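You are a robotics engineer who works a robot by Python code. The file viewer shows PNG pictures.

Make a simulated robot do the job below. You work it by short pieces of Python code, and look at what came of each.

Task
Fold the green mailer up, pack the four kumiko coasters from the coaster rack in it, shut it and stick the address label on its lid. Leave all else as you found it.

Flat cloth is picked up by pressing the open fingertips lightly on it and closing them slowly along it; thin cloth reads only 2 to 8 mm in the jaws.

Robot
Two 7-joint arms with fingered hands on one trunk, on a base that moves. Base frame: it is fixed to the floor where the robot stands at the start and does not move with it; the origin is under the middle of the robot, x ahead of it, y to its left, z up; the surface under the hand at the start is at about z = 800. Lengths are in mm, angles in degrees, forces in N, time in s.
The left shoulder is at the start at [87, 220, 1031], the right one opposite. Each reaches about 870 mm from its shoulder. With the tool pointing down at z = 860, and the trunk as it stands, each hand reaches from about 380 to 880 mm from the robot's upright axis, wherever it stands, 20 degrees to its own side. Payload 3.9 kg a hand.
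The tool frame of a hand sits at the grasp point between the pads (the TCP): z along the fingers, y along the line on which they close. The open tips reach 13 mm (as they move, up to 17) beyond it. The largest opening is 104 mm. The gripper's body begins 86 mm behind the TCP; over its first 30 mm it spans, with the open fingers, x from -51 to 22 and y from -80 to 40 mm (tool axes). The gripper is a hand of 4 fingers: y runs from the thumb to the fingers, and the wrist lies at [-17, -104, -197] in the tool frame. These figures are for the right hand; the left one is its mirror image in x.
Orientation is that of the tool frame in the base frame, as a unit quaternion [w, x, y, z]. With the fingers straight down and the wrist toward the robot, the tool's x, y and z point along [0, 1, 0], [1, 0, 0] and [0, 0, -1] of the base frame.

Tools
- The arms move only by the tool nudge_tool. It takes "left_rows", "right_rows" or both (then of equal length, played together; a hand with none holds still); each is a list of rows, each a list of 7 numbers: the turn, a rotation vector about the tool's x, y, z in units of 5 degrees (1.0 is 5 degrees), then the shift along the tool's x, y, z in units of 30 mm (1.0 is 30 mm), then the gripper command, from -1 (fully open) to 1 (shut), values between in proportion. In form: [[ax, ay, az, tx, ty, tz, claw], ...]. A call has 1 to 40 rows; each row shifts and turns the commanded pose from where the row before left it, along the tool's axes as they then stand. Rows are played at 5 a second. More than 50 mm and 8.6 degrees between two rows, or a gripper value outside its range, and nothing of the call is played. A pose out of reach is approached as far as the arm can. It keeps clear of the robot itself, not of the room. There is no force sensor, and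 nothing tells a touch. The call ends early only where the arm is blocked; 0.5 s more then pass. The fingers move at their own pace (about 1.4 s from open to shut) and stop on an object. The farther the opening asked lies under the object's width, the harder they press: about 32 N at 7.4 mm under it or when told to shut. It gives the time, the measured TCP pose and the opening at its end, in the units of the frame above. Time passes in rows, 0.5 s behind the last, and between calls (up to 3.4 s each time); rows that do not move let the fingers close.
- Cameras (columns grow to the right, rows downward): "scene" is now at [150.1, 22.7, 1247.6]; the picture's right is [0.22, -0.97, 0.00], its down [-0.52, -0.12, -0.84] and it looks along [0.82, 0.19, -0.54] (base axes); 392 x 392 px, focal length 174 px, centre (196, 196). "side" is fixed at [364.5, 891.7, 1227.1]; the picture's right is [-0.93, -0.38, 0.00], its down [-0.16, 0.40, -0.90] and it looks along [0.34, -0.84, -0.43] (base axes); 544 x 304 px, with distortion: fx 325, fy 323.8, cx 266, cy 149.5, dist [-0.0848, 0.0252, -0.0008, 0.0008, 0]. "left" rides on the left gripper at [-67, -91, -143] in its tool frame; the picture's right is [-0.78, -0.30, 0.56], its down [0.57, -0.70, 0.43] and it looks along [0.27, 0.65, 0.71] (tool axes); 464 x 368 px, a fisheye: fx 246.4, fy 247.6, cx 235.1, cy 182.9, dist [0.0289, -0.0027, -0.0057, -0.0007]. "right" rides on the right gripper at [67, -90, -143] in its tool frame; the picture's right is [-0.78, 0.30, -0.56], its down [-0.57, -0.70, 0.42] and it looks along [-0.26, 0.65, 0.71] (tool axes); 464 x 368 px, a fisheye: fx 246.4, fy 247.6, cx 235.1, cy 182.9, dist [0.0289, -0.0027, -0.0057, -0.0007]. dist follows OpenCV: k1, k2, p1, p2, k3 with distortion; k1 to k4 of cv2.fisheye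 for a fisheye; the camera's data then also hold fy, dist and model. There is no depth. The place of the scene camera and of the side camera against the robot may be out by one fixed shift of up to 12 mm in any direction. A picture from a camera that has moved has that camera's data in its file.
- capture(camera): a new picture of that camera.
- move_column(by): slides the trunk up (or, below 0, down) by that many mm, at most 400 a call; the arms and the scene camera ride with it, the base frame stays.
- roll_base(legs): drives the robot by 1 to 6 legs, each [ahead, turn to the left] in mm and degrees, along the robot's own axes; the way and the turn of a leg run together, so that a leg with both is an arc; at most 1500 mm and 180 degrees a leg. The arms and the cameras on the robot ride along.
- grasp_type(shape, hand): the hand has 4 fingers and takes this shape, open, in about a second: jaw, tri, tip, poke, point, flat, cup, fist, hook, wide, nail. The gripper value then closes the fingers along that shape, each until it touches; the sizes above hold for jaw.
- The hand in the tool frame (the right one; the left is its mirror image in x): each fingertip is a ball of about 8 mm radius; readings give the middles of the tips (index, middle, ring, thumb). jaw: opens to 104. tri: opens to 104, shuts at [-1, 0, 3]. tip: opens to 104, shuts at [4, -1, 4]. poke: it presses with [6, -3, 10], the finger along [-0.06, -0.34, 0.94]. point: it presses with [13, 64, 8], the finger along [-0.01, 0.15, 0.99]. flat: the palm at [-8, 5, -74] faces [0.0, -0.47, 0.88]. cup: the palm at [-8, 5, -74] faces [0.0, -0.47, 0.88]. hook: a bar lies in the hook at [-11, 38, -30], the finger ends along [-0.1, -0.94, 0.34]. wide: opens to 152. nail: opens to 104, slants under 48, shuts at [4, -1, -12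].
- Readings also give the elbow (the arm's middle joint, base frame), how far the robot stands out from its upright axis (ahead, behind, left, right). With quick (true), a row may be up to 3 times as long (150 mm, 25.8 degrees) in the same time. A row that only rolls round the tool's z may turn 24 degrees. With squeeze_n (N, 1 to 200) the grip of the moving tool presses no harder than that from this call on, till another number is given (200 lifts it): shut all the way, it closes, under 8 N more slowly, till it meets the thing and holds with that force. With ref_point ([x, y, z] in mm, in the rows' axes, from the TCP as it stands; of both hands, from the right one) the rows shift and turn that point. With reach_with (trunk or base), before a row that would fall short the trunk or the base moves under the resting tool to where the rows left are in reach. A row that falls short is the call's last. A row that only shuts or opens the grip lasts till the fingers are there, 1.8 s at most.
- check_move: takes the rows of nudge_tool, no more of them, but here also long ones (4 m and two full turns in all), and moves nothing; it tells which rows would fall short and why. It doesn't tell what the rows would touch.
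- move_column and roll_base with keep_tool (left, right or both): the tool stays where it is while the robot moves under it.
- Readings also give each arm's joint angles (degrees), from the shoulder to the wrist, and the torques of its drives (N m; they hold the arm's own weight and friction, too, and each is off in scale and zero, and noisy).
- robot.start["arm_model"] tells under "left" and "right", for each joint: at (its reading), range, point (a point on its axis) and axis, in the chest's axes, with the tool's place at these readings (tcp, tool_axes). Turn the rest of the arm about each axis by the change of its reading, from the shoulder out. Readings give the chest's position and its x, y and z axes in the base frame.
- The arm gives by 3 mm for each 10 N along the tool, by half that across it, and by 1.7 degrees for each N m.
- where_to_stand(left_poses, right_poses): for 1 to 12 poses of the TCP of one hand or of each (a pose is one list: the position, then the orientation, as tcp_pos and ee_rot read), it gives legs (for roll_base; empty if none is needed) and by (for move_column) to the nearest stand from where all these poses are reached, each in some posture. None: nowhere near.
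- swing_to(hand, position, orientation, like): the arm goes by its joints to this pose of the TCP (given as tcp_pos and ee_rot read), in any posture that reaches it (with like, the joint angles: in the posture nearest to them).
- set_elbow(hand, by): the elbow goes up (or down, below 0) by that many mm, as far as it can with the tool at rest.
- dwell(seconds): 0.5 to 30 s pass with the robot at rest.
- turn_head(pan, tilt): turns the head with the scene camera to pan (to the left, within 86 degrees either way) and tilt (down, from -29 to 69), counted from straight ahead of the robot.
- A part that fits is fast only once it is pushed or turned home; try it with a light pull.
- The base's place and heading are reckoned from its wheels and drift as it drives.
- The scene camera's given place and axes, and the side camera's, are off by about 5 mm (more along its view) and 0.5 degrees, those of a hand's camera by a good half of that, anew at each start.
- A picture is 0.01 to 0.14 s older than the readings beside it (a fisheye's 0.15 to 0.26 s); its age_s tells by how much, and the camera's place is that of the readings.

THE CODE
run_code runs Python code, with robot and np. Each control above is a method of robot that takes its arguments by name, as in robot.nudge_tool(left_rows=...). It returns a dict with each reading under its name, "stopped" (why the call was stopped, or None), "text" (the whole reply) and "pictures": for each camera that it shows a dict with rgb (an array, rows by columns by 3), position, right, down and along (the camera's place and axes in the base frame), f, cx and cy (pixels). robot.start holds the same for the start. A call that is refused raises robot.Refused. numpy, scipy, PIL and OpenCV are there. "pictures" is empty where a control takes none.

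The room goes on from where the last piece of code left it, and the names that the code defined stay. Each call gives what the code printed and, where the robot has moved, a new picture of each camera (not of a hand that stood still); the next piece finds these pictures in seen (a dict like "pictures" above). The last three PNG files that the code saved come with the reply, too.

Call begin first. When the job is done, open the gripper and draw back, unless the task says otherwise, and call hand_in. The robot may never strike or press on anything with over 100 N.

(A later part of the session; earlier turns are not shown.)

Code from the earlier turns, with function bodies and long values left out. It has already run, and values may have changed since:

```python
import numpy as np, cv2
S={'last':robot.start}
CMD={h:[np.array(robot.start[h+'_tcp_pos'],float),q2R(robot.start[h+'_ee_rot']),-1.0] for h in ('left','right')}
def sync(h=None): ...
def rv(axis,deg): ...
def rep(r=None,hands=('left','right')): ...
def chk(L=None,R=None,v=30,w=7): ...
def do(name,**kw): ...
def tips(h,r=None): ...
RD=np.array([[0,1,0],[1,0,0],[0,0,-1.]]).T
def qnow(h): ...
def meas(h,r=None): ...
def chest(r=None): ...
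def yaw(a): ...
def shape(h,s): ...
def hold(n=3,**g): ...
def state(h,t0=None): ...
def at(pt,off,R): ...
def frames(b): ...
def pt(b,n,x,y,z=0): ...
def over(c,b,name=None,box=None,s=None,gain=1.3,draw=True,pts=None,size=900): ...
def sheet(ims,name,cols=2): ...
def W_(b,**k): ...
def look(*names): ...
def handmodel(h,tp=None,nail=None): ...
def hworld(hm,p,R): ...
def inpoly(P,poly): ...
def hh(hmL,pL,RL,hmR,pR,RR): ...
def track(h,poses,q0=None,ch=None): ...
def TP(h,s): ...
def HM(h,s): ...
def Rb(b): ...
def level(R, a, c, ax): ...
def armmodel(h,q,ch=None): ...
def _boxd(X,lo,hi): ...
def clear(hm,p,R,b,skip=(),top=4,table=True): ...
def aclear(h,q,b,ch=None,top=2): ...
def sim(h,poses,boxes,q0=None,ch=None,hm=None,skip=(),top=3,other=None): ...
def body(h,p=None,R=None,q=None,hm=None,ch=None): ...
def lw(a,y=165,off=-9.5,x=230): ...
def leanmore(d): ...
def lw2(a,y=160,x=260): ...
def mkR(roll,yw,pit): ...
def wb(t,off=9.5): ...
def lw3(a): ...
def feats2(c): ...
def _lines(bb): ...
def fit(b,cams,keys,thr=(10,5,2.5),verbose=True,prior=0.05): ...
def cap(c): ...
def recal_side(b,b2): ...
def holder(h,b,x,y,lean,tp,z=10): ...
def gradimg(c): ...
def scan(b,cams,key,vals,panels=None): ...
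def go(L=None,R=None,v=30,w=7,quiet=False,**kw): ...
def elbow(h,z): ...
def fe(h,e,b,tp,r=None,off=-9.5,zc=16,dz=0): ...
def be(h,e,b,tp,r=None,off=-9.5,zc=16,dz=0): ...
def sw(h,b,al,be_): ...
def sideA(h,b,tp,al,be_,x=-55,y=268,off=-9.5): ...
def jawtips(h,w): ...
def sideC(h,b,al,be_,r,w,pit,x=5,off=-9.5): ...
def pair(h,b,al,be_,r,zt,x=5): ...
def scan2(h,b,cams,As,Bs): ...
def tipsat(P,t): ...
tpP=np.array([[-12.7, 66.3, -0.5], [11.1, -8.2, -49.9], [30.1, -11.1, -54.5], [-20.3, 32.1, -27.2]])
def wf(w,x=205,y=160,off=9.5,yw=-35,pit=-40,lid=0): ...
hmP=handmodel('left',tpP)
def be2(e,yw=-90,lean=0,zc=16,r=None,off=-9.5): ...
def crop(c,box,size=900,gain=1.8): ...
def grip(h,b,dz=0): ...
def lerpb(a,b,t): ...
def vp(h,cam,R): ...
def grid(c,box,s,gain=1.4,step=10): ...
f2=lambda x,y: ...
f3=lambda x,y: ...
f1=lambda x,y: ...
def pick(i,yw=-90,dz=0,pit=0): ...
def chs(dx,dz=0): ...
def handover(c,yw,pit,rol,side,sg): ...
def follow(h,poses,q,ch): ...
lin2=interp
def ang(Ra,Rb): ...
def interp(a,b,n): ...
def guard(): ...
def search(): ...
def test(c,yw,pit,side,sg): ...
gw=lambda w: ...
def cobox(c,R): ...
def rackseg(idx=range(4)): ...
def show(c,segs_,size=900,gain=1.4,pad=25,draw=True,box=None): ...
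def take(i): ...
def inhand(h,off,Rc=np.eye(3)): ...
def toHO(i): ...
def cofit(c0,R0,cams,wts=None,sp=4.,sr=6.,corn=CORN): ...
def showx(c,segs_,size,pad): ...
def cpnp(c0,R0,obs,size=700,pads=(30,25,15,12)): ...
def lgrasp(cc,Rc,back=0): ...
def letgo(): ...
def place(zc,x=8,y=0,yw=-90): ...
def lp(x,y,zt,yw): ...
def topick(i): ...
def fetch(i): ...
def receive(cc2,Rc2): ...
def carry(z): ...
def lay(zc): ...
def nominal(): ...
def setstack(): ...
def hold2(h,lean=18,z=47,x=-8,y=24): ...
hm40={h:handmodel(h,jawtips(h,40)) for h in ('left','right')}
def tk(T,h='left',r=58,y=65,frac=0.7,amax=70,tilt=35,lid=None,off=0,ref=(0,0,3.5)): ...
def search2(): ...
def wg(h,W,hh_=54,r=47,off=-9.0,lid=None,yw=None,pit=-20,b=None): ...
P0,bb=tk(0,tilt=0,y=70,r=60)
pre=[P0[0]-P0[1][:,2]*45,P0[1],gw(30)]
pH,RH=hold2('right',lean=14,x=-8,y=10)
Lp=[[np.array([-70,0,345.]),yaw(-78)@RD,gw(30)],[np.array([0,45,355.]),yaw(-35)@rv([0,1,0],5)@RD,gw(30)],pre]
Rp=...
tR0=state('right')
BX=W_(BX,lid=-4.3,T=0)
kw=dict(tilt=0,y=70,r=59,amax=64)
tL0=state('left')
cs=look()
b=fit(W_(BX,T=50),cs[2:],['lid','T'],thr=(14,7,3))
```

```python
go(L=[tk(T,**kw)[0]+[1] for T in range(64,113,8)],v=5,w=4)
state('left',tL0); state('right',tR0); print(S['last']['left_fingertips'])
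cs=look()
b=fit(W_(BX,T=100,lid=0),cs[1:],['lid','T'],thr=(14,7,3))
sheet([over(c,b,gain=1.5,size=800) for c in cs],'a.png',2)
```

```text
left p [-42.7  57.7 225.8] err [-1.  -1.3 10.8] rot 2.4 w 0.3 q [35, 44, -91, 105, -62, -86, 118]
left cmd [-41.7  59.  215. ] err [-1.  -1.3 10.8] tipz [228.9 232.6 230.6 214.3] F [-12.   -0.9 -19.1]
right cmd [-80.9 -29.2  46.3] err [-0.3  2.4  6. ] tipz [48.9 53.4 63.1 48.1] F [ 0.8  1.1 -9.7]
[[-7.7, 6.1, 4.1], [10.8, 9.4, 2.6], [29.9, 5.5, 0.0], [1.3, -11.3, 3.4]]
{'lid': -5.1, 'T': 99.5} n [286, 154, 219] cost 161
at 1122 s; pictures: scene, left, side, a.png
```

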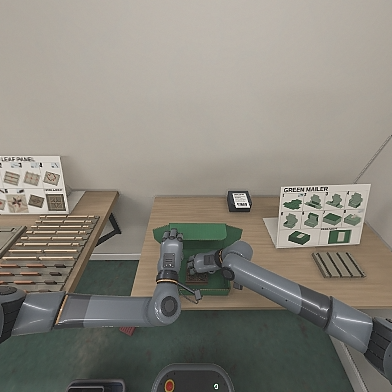

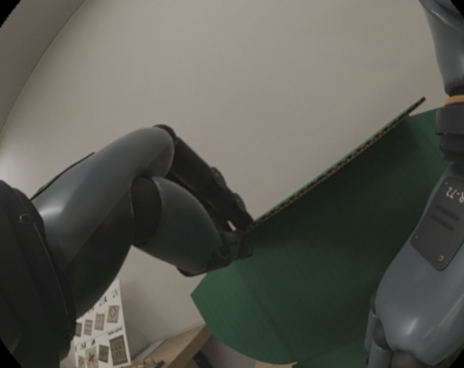

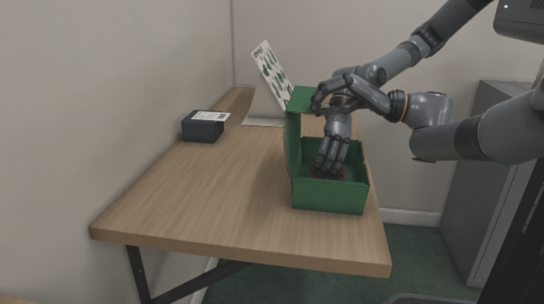

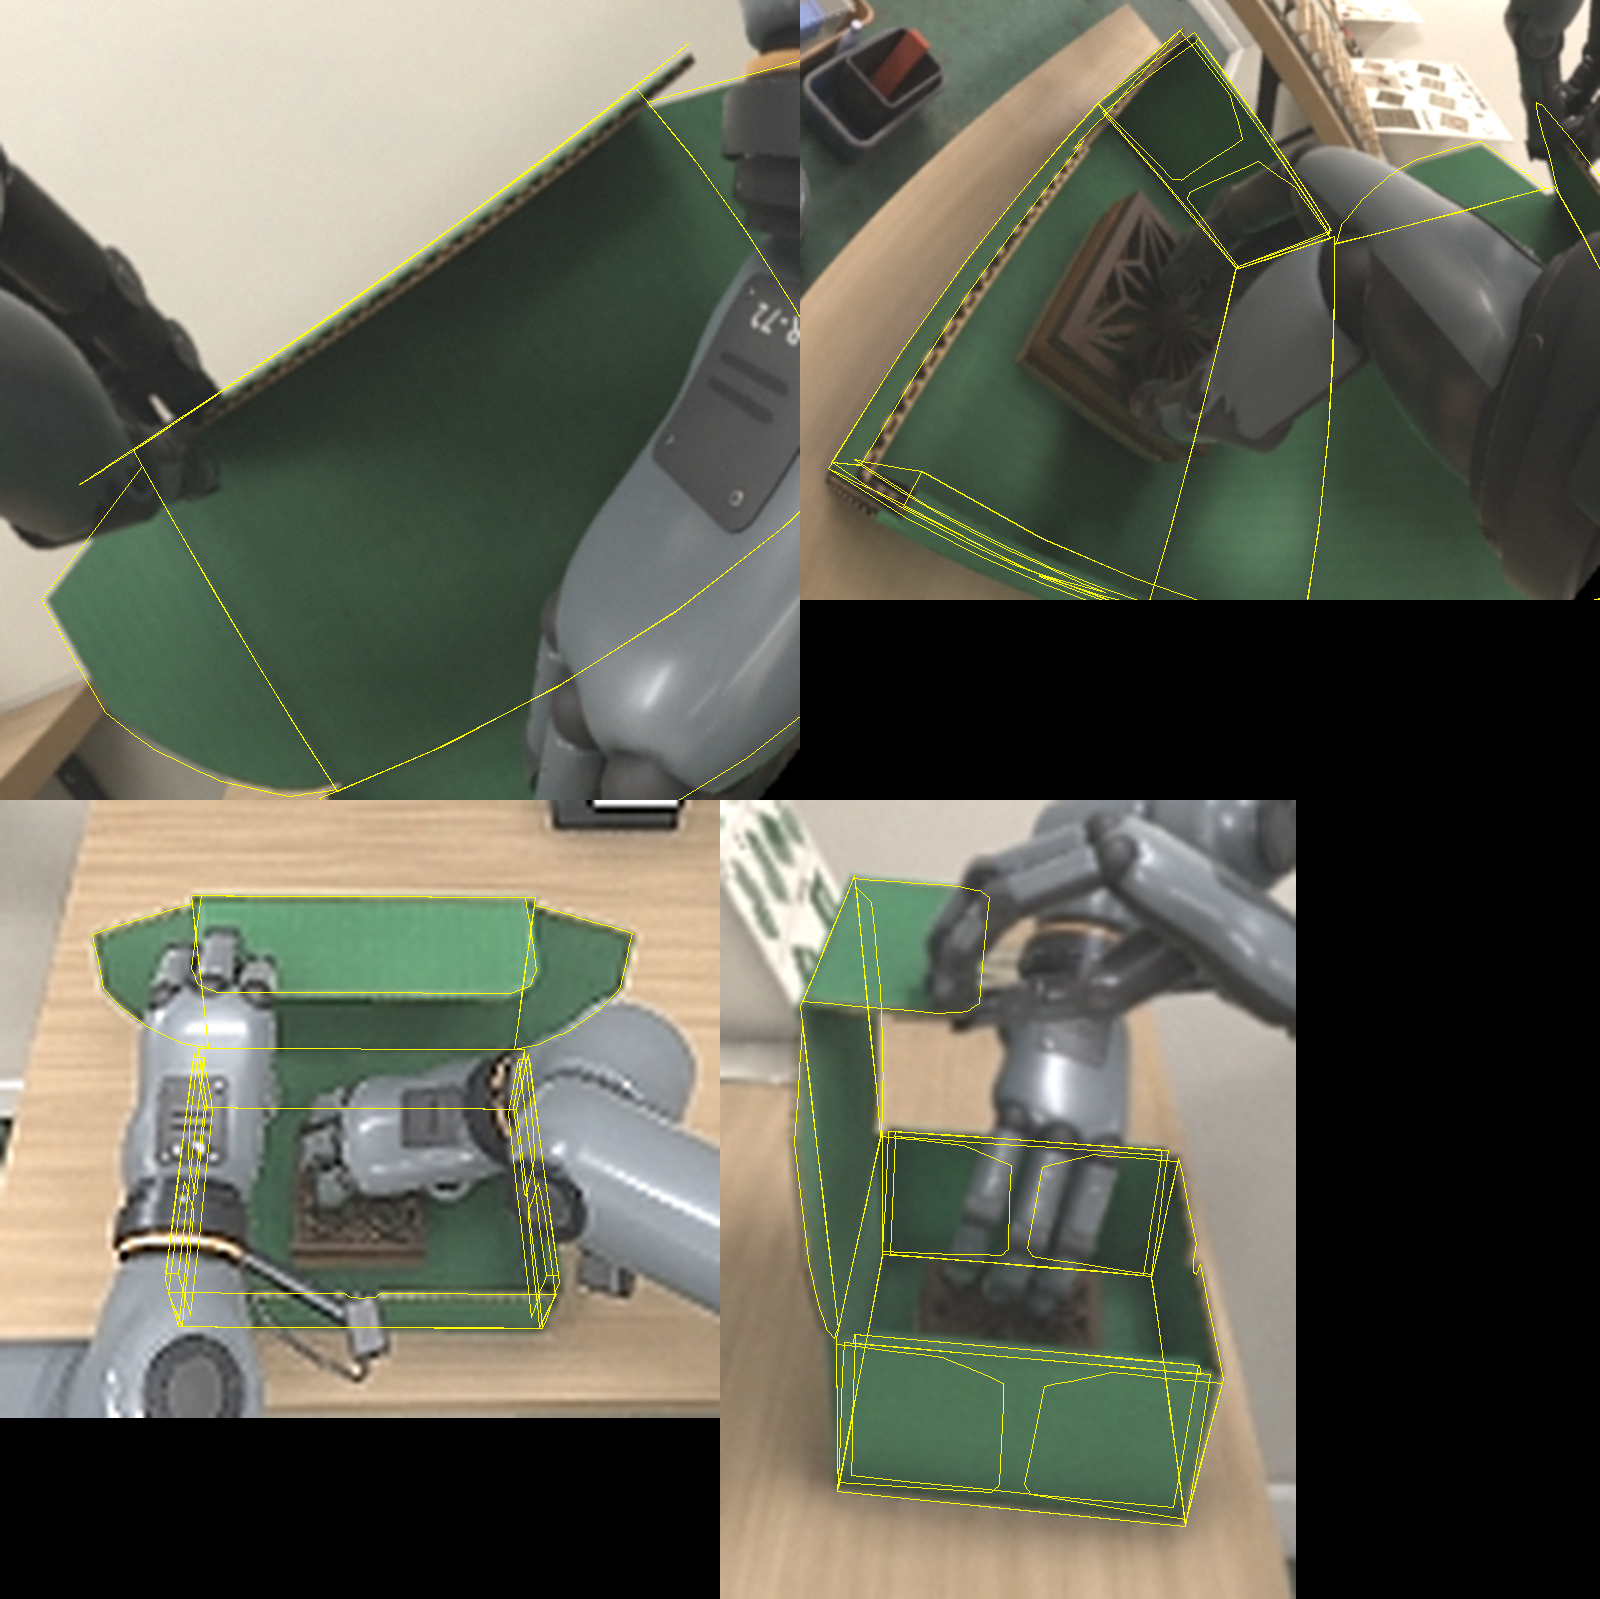

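```python
Tf=frames(b)['T']; print(((tips('left')-Tf[1])@Tf[0]).round(1))
def tk2(T,w,r=54,off=-7.0,amax=66):
    P,bb=tk(T,tilt=0,y=70,r=r,amax=amax,off=off,ref=(0,w/2+6.5,3.5)); return P+[gw(w)]
print(tk2(110,0)[0],CMD['left'][0])
go(L=[tk2(110,w) for w in (6,12,18,24,28)],v=5,w=4)
state('left',tL0)
go(L=[tk2(T,28) for T in (118,126,134)],v=4,w=4)
state('left',tL0)
cs=look()
b=fit(W_(BX,T=125,lid=-5),cs[1:],['lid','T'],thr=(14,7,3))
Tf=frames(b)['T']; print(((tips('left')-Tf[1])@Tf[0]).round(1))
sheet([over(c,b,gain=1.5,size=800) for c in cs],'a.png',2)
```

```text
[[361.9  61.   -2.3]
 [361.3  79.5  -5.9]
 [365.6  98.6  -4.1]
 [371.8  70.1  12. ]]
[-42.32197134  59.         219.30371989] [-41.70846816  59.         215.03535352]
left p [-49.9  58.5 209.9] err [-0.3 -0.5  2.6] rot 0.4 w 32.8 q [33, 43, -92, 103, -64, -87, 119]
left cmd [-49.5  59.  207.3] err [-0.3 -0.5  2.6] tipz [230.9 229.2 231.5 189. ] F [-12.3   1.   -4. ]
left p [-43.   58.1 189.8] err [-0.3 -0.9  4.1] rot 0.7 w 29.1 q [34, 41, -93, 98, -64, -87, 122]
left cmd [-42.7  59.  185.7] err [-0.3 -0.9  4.1] tipz [205.5 208.8 208.9 168.8] F [-11.5   1.6  -5.4]
{'lid': -5.1, 'T': 131.1} n [265, 142, 193] cost 116
[[359.3  60.2  -7.7]
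 [356.1  79.9  -9.5]
 [359.7  99.8 -12. ]
 [398.8  69.2  10.2]]
at 1126 s; pictures: scene, left, side, a.png
```

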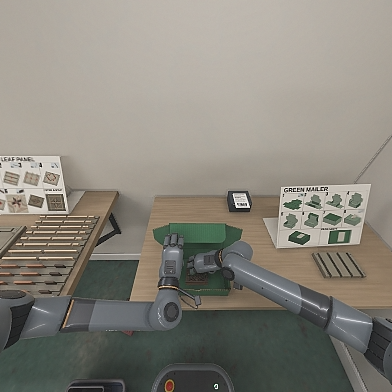

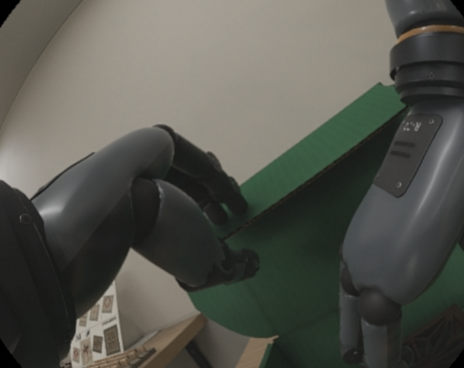

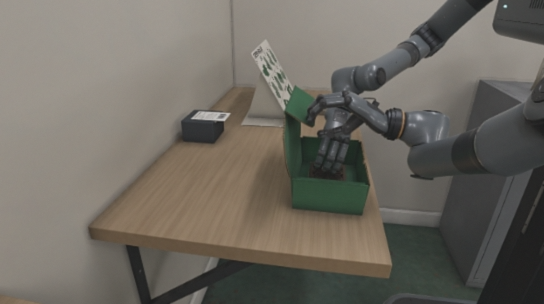

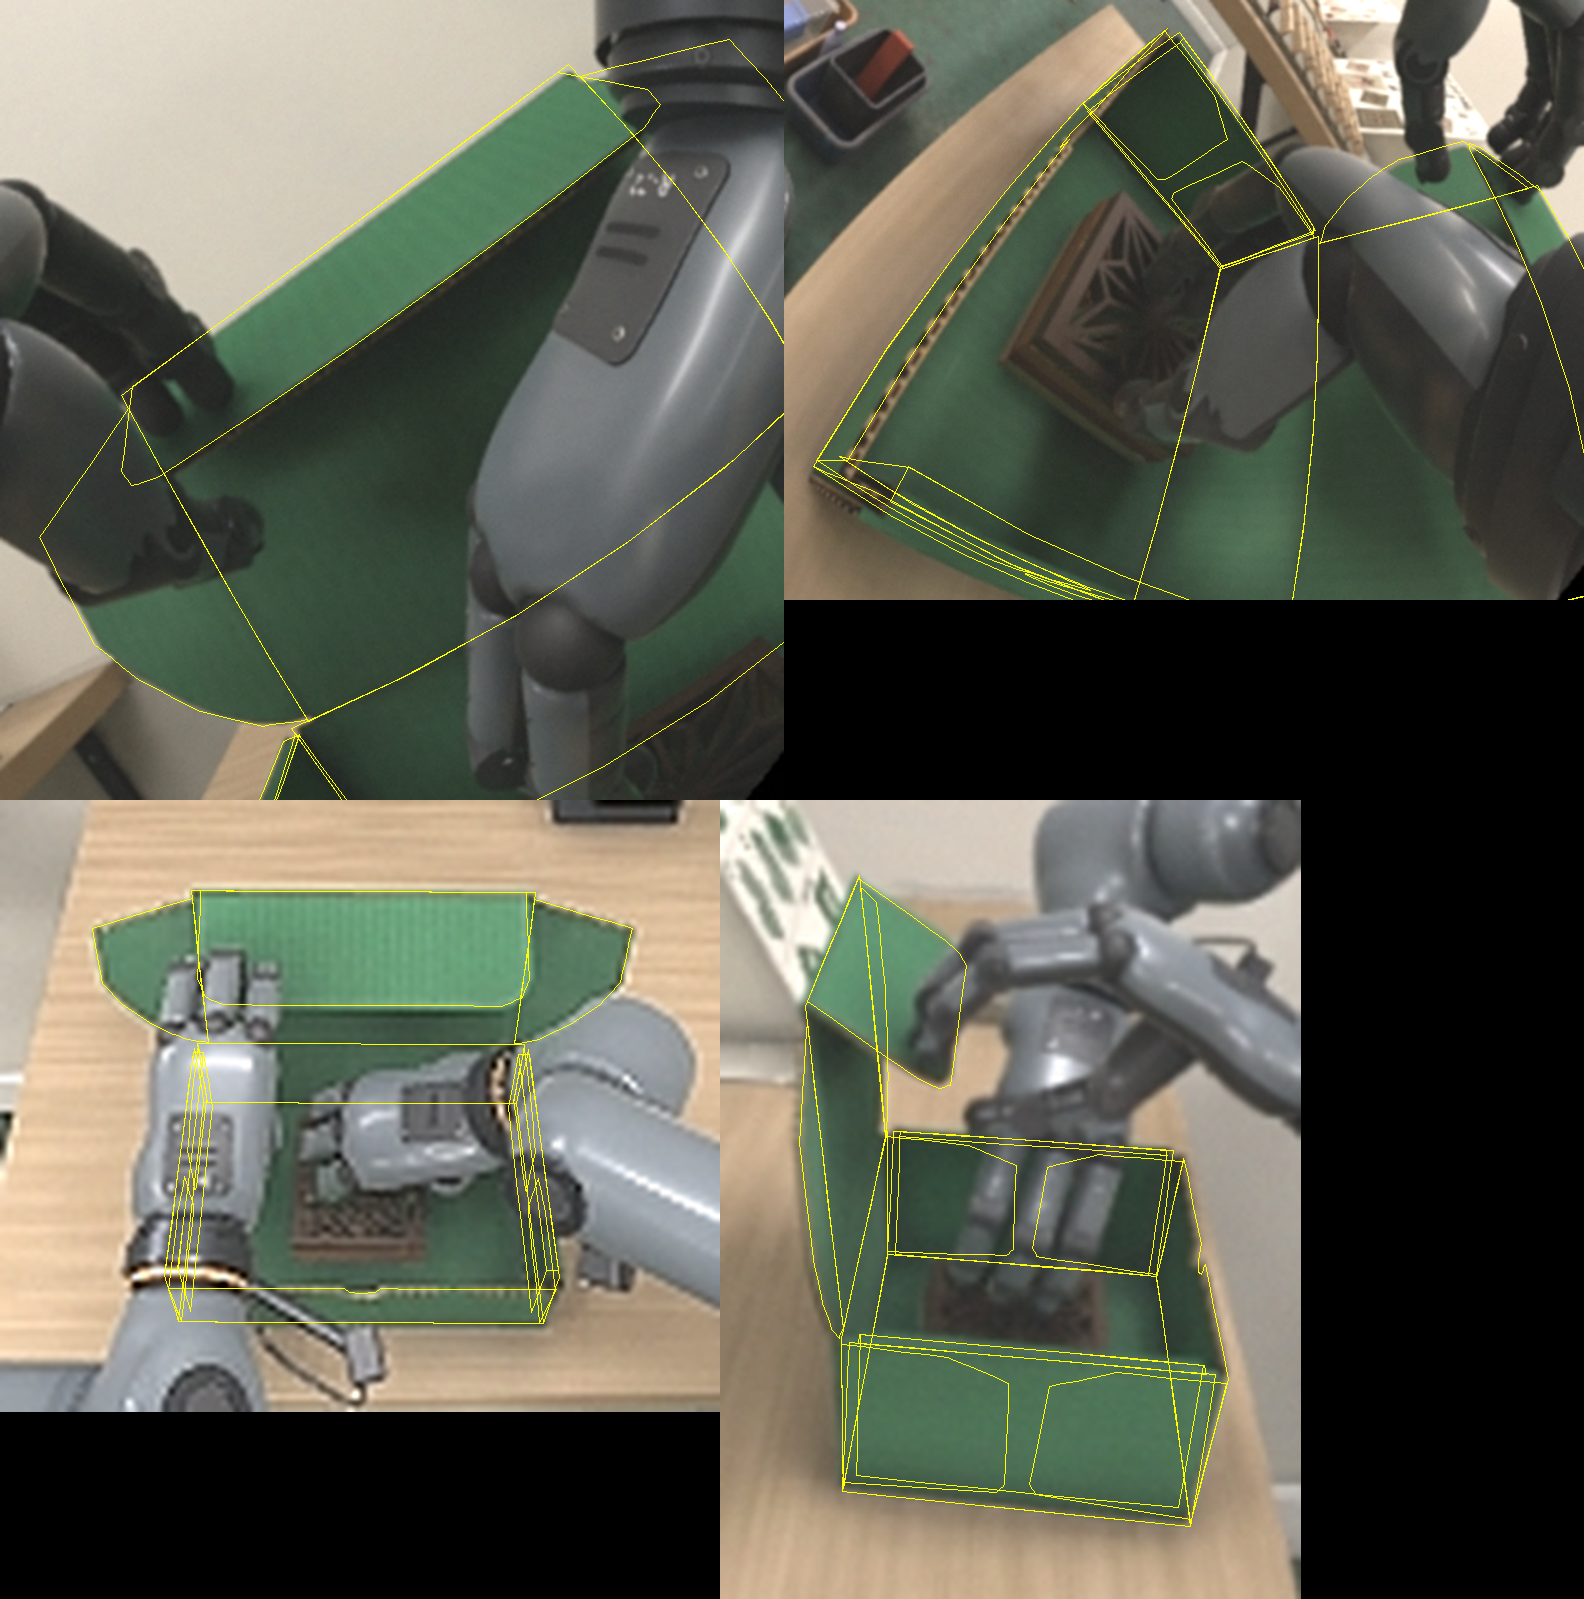

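```python
go(L=[tk2(T,28) for T in (141,148)],v=4,w=4)
state('left',tL0)
cs=look(); b=fit(W_(BX,T=143,lid=-5),cs[1:],['lid','T'],thr=(14,7,3))
go(L=[tk2(T,28) for T in (134,120,106,96)],v=8,w=4)
p,R,g=CMD['left']
go(L=[[p+[-40,0,-3],R,g]],v=12)
cs2=look(); b2=fit(W_(BX,T=108,lid=-5),cs2[1:],['lid','T'],thr=(14,7,3))
sheet([over(cs[3],b,gain=1.5,size=800),over(cs2[3],b2,gain=1.5,size=800),over(cs2[2],b2,gain=1.5,size=800)],'a.png',3)
```

```text
left p [-36.4  57.5 178.6] err [-1.6 -1.5  3.5] rot 0.6 w 29.6 q [34, 40, -93, 95, -64, -86, 124]
left cmd [-34.8  59.  175.1] err [-1.6 -1.5  3.5] tipz [196.  197.6 197.7 157.6] F [-10.5  -0.   -6.4]
{'lid': -7.5, 'T': 139.8} n [237, 145, 157] cost 69
left p [-49.   58.6 221.1] err [ 0.2 -0.4  0.5] rot 0.3 w 29.0 q [34, 44, -92, 105, -62, -87, 118]
left p [-89.9  59.2 217.3] err [-0.7  0.2 -0.3] rot 0.4 w 29.0 q [32, 45, -95, 109, -66, -92, 117]
{'lid': -6.7, 'T': 101.9} n [348, 165, 249] cost 174
at 1131 s; pictures: scene, left, side, a.png
```

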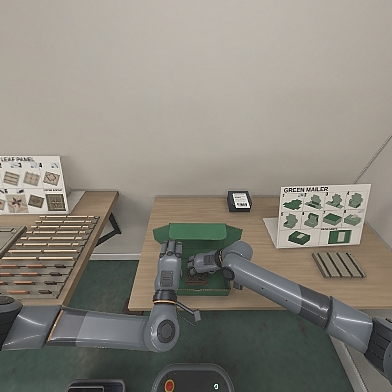

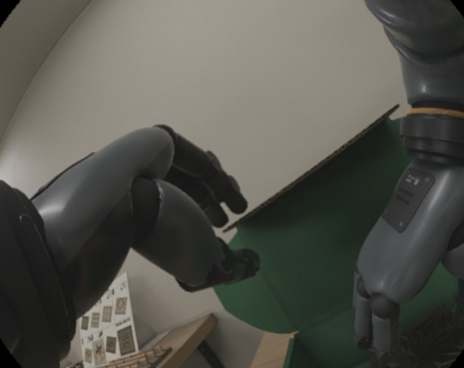

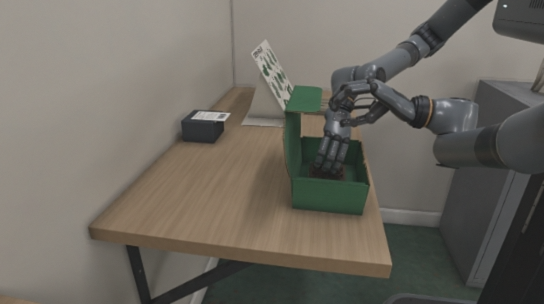

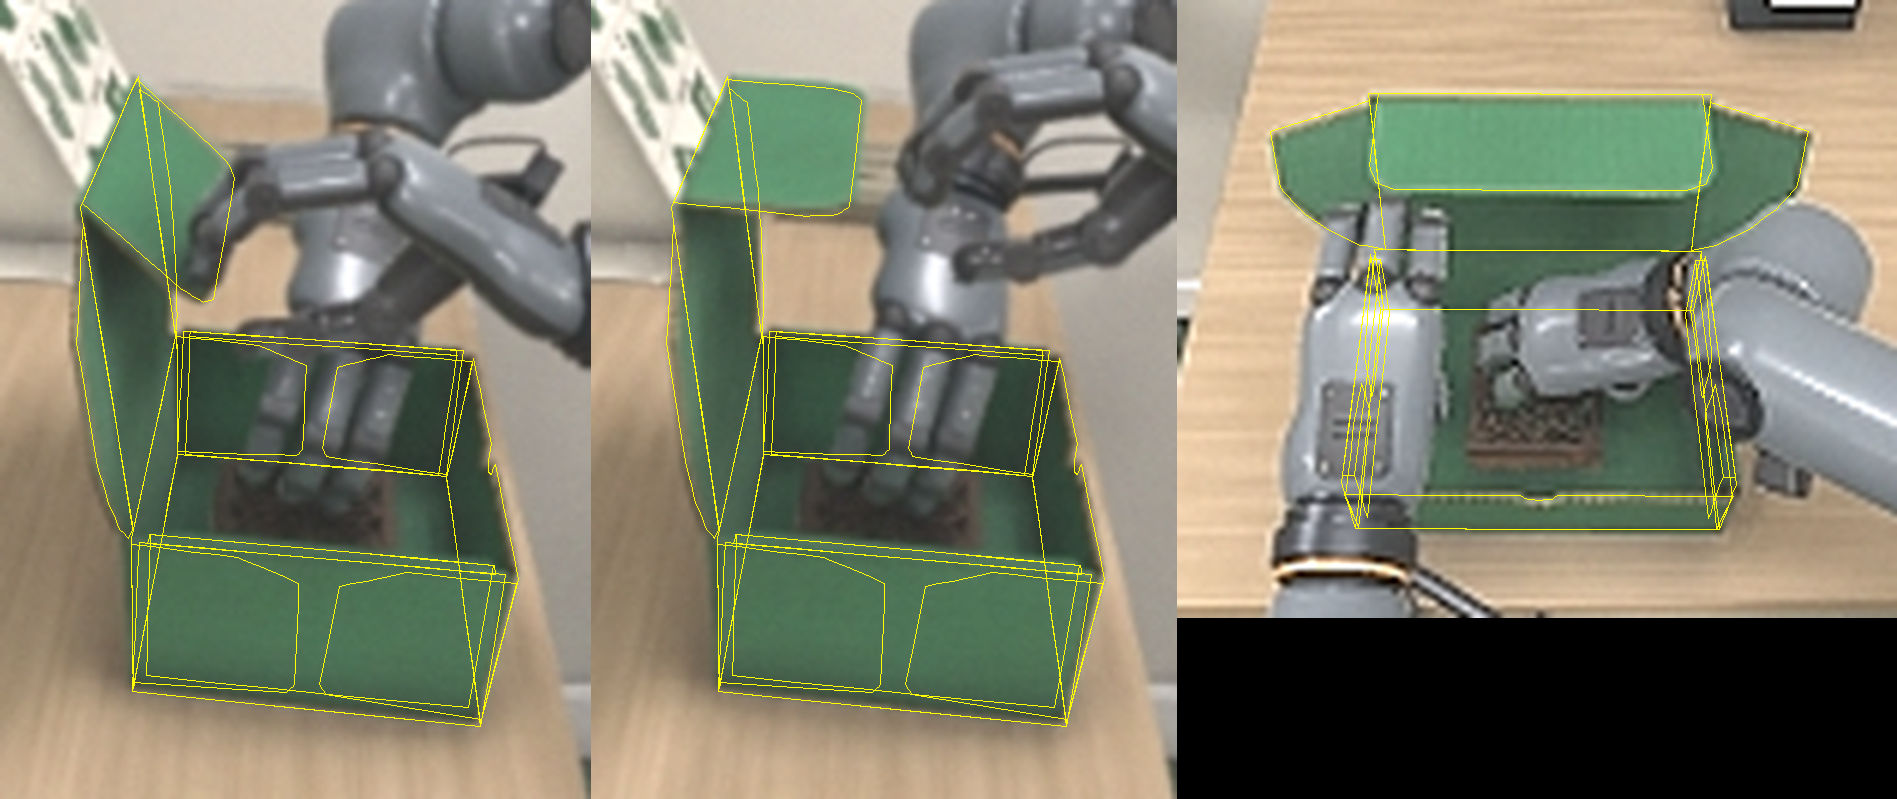

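```python
BX=W_(BX,lid=-6.5,T=102)
p,R,g=CMD['left']
Lp=[[p+[0,50,40],rv([0,1,0],-35)@RD,g],[np.array([-70,180,270.]),yaw(-15)@rv([0,1,0],-5)@RD,g],[np.array([-60,240,220.]),yaw(-60)@rv([0,1,0],-10)@RD,g]]
sim('left',Lp,BX,hm=handmodel('left'))
go(L=Lp,v=20,w=6)
go(R=[[pH+[0,0,18],RH,gw(40)]],v=6)
r=do('move_column',by=-130,keep_tool='both'); sync(); rep(); print(chest()[0])
shape('left','point'); do('dwell',seconds=0.8)
PW=[wg('left',W) for W in (-25,0,30,60,90,110,130)]
sim('left',[p[0] for p in PW],[p[1] for p in PW],hm=hmP,top=4,skip=(('t0','WL'),))
```

```text
[-2, 45, -54, 132, -46, -65, 79] m11  [('fore-F', 212), ('fore-OL', 213)] [('t0-T', 43), ('f0-T', 50), ('t1-T', 50)] 
  [-2, 0, -13, 135, 2, -91, -3] m8  [('fore-T', 245), ('wr-T', 252)] [('t0-T', 77), ('f0-T', 78), ('t0-WL', 86)] 
  [-1, 40, 0, 121, 73, -74, -38] m23  [('wr-WL', 262), ('fore-WL', 277)] [('f2-WL', 70), ('f1-WL', 71), ('t2-WL', 75)] 
left p [-59.4 241.6 221.4] err [0.6 1.6 1.4] rot 0.3 w 29.0 q [71, 94, -94, 122, 128, -20, -52]
right p [-81.  -29.3  71.3] err [-0.1 -0.1  2. ] rot 0.3 w 40.4 q [21, 43, -55, 109, 56, -44, -44]
left p [-58.4 241.2 220.8] err [0. 0. 0.] rot 0.0 w 29.0 q [79, 106, -84, 128, 130, -35, -41]
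right p [-80.7 -29.1  71.8] err [0. 0. 0.] rot 0.0 w 40.4 q [25, 50, -47, 125, 61, -56, -33]
[-545.47042121    3.78329644  410.5       ]
left point [[-13.3, 63.1, 1.3], [11.0, -8.6, -50.4], [30.3, -10.3, -58.1], [-21.1, 31.7, -25.8]]
  [47, 46, -34, 65, 117, -85, -83] m30  [('wr-WL', 162), ('fore-WL', 164)] [('f0-WL', -11), ('t3-WL', 11), ('th-WL', 18), ('f1-WL', 20)] 
  [42, 49, -30, 72, 116, -85, -80] m29  [('wr-WL', 165), ('fore-WL', 165)] [('f0-WL', -6), ('t3-WL', 13), ('th-WL', 21), ('palm-WL', 28)] 
  [32, 51, -22, 86, 112, -81, -73] m34  [('fore-WL', 170), ('wr-WL', 173)] [('f0-WL', -2), ('t3-WL', 21), ('th-WL', 29), ('palm-WL', 37)] 
  [23, 52, -17, 98, 108, -76, -65] m39  [('fore-WL', 178), ('wr-WL', 182)] [('f0-WL', 0), ('t3-WL', 31), ('t0-lid', 39), ('th-WL', 39)] 
  [14, 53, -14, 110, 101, -67, -54] m33  [('fore-WL', 186), ('fore-T', 187)] [('f0-WL', 1), ('t0-lid', 39), ('t3-WL', 39), ('f0-lid', 40)] 
  [11, 52, -15, 117, 94, -61, -46] m27  [('fore-T', 176), ('wr-T', 179)] [('f0-WL', 1), ('f0-T', 34), ('t0-lid', 38), ('f2-WL', 39)] 
  [9, 52, -17, 121, 85, -55, -37] m22  [('fore-T', 163), ('wr-T', 164)] [('f0-WL', 2), ('f2-lid', 28), ('f2-WL', 28), ('f0-T', 28)]
at 1141 s; pictures: scene, right, left, side
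```

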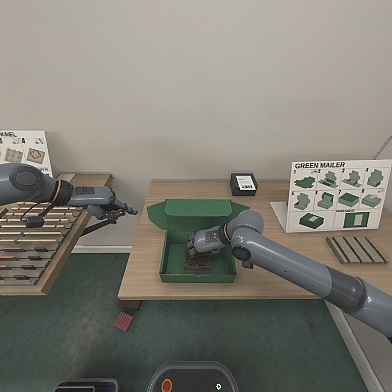

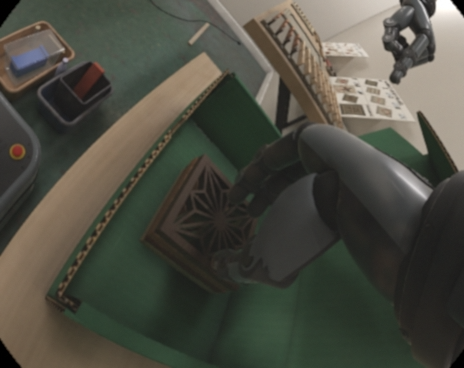

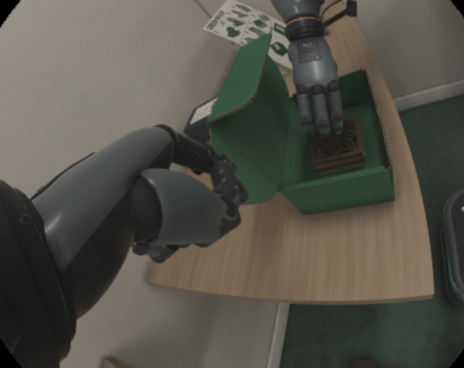

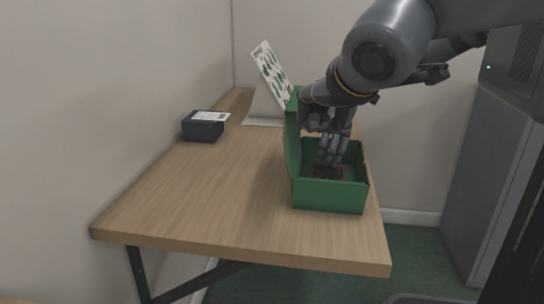

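```python
def wg(h,W,hh_=54,r=47,off=-8.5,lid=None,pit=-20,b=None):
    s=1 if h=='left' else -1; n='WL' if s>0 else 'WR'; tp=tpP*[s,1,1]
    bb=W_(b or BX,**{n:W}); 
    if lid is not None: bb['lid']=lid
    R=Rb(BX)@rv([0,1,0],np.interp(W,[0,70],[13,0]))@yaw(-s*np.interp(W,[0,60,130],[95,88,68]))@rv([0,1,0],pit)@RD
    return [at(pt(bb,n,156.3+hh_,s*(110.5+r),off),tp[0],R),R,-1],bb
go(R=[[pH+[0,0,8],RH,gw(40)]],v=6); tR0=state('right')
go(R=[[pH+[0,0,-9],RH,gw(40)]],v=4); state('right',tR0)
r=do('set_elbow',hand='left',by=-170); print(qnow('left'))
tpP=np.array(S['last']['left_fingertips']); hmP=handmodel('left',tpP); print(tpP)
Aw=[wg('left',0,r=105,off=-22,hh_=70)[0],wg('left',0,r=47,off=-22)[0]]
sim('left',lin2(CMD['left'],Aw[0],3)+Aw[1:],BX,hm=hmP)
go(L=Aw,v=16,w=5)
cs=look()
sheet([over(c,BX,gain=1.5,size=800) for c in cs],'a.png',2)
```

```text
right p [-82.1 -29.5  56.9] err [-1.3 -0.3 -2.4] rot 0.5 w 40.4 q [25, 49, -48, 124, 61, -55, -34]
right cmd [-80.9 -29.2  59.3] err [-1.3 -0.3 -2.4] tipz [53.1 57.5 66.8 52.7] 
right p [-81.2 -27.6  51.5] err [-0.4  1.6  9.2] rot 1.2 w 39.8 q [24, 49, -48, 122, 61, -53, -36]
right cmd [-80.9 -29.2  42.3] err [-0.4  1.6  9.2] tipz [48.3 52.7 62.2 45.9] F [ -1.2  -1.1 -19.6]
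[  5.4  75.5   1.  127.1 100.3 -60.3 -24.7]
[[-11.2  60.6   1.9]
 [ 10.9  -7.4 -55.8]
 [ 30.1  -9.9 -60.8]
 [-18.7  29.4 -26.4]]
  [19, 64, -9, 108, 107, -73, -42] m36  [('wr-WL', 234), ('fore-WL', 244)] [('t0-WL', 28), ('f0-WL', 30), ('f1-WL', 60)] 
  [34, 58, -21, 84, 116, -84, -59] m31  [('wr-WL', 221), ('fore-WL', 224)] [('t0-WL', 20), ('f0-WL', 20), ('t3-WL', 58)] 
  [57, 48, -44, 46, 127, -97, -82] m18  [('wr-strips', 190), ('wr-table2', 214)] [('t0-WL', 36), ('f0-WL', 37), ('t3-WL', 71)] 
  [52, 45, -38, 56, 122, -91, -75] m23  [('fore-WL', 166), ('wr-WL', 171)] [('t0-WL', 15), ('f0-WL', 15), ('t3-WL', 20)] 
left p [ 41.  203.1 107.2] err [-0.9  0.2 -0.7] rot 0.3 w 0.0 q [47, 39, -24, 58, 109, -96, -72]
at 1150 s; pictures: scene, right, left, side, a.png
```

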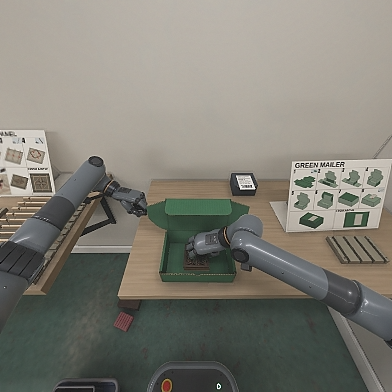

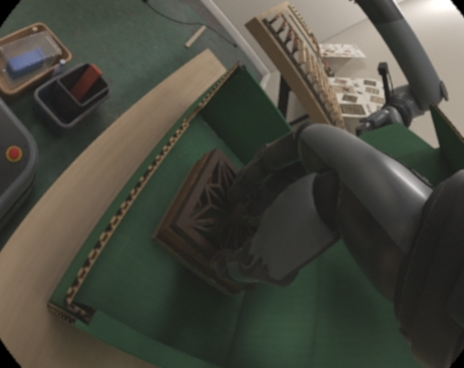

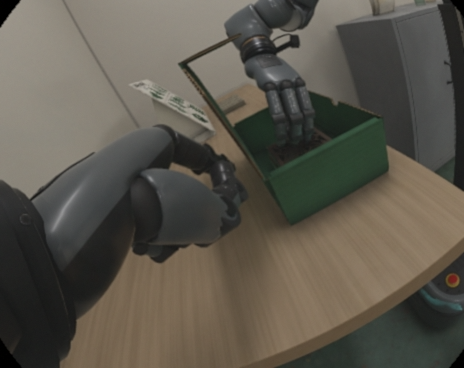

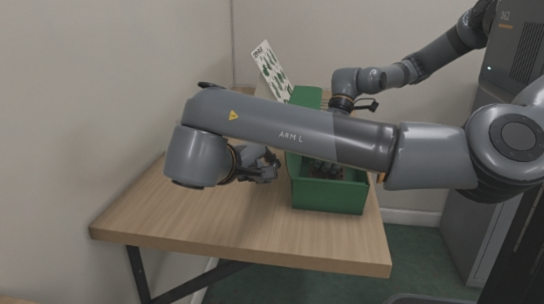

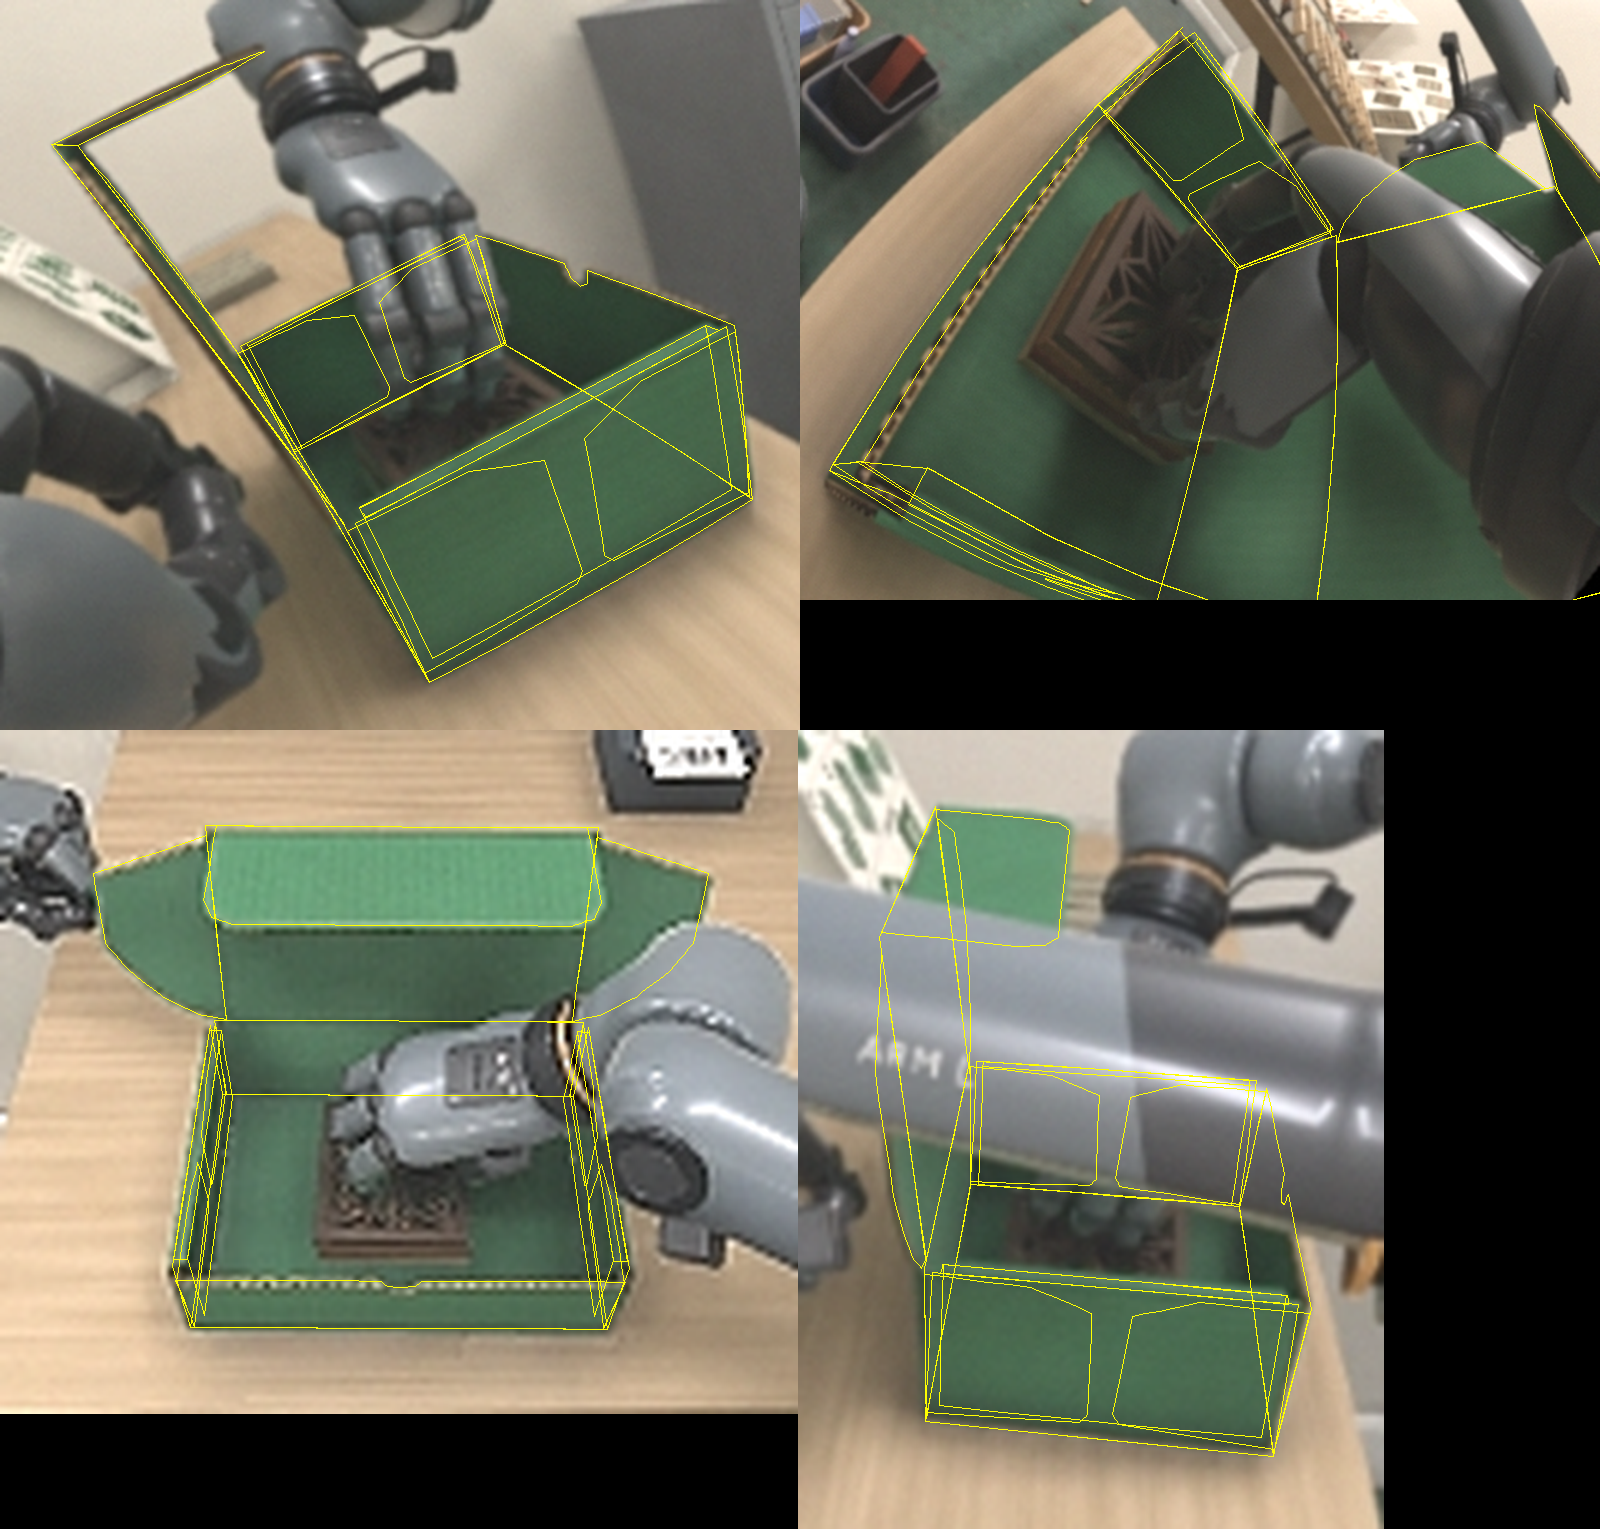

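```python
import inspect
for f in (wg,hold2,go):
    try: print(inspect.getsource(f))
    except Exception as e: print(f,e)
print(BX)
cs=look()
sheet([over(c,BX,size=700) for c in cs],'a.png',2)
print(CMD['left'][0],CMD['right'][0]); print(meas('left'),meas('right'))
```

```text
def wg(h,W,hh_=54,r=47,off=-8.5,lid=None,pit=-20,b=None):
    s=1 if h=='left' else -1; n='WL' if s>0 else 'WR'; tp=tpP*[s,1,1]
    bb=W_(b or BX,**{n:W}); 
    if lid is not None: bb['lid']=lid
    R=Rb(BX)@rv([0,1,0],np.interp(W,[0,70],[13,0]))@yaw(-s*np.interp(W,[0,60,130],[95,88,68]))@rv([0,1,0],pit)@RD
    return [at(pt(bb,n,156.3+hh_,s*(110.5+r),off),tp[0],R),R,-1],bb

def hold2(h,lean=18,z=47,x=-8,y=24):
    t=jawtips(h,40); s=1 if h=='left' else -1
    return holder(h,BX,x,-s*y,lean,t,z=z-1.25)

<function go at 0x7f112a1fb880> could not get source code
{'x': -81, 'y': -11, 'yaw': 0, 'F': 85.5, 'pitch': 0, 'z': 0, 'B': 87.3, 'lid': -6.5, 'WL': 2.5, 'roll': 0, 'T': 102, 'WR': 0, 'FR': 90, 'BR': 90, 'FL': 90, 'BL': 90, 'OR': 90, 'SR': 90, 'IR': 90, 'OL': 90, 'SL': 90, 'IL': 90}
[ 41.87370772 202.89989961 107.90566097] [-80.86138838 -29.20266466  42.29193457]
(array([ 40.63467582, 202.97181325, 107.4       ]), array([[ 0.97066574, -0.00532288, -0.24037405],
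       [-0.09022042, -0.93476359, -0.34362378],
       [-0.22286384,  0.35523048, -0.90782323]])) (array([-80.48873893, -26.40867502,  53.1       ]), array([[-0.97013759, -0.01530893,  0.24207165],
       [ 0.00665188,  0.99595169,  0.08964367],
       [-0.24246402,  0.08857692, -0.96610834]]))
at 1151 s; pictures: scene, right, side, a.png
```

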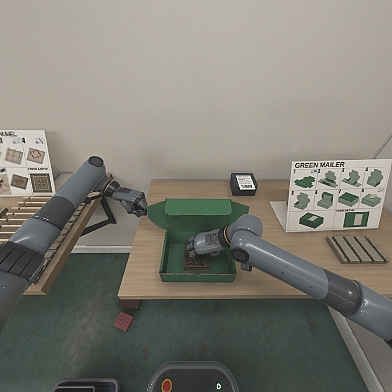

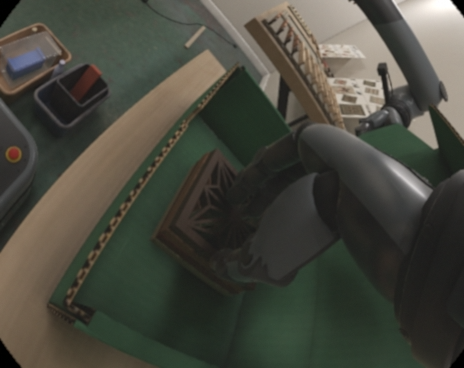

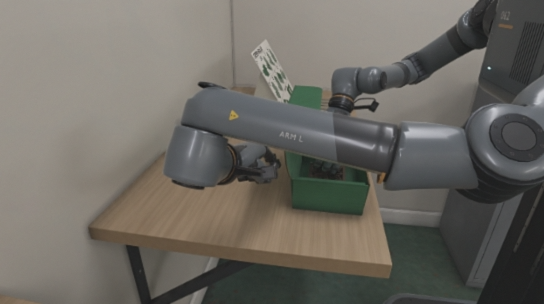

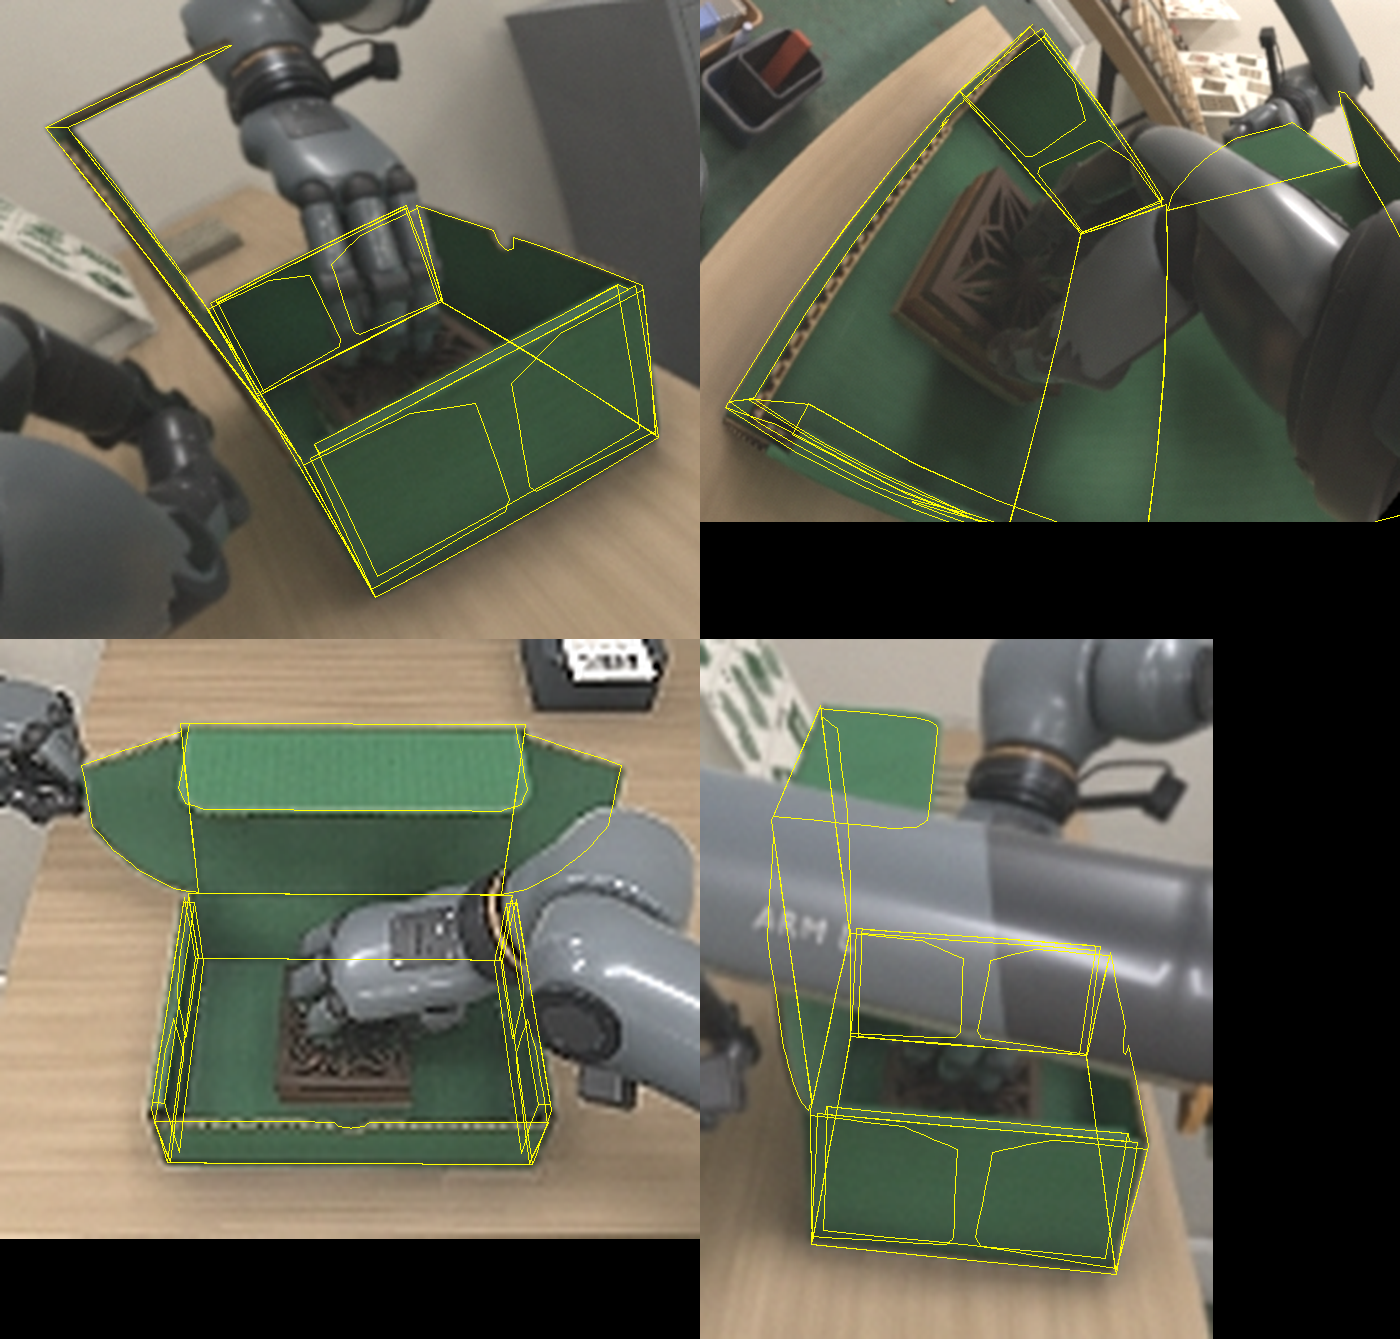

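```python
P=[wg('left',W)[0] for W in np.arange(0,51,10)]
r=go(L=P,v=10,w=4)
cs=look()
b=W_(BX,WL=45)
b2=fit(b,[cs[0],cs[2],cs[3]],['lid','WL'])
print(b2)
sheet([over(c,b2 if isinstance(b2,dict) else b,size=700) for c in cs],'a.png',2)
```

```text
left p [-13.2 193.7 119. ] err [-0.8 -0.3  0.2] rot 0.4 w 95.9 q [26, 51, -18, 94, 109, -80, -64]
{'lid': 7.6, 'WL': 36.0} n [338, 281, 81] cost 169
{'x': -81, 'y': -11, 'yaw': 0, 'F': 85.5, 'pitch': 0, 'z': 0, 'B': 87.3, 'lid': 7.604188082914716, 'WL': 36.01843658807696, 'roll': 0, 'T': 102, 'WR': 0, 'FR': 90, 'BR': 90, 'FL': 90, 'BL': 90, 'OR': 90, 'SR': 90, 'IR': 90, 'OL': 90, 'SL': 90, 'IL': 90}
at 1154 s; pictures: scene, left, side, a.png
```

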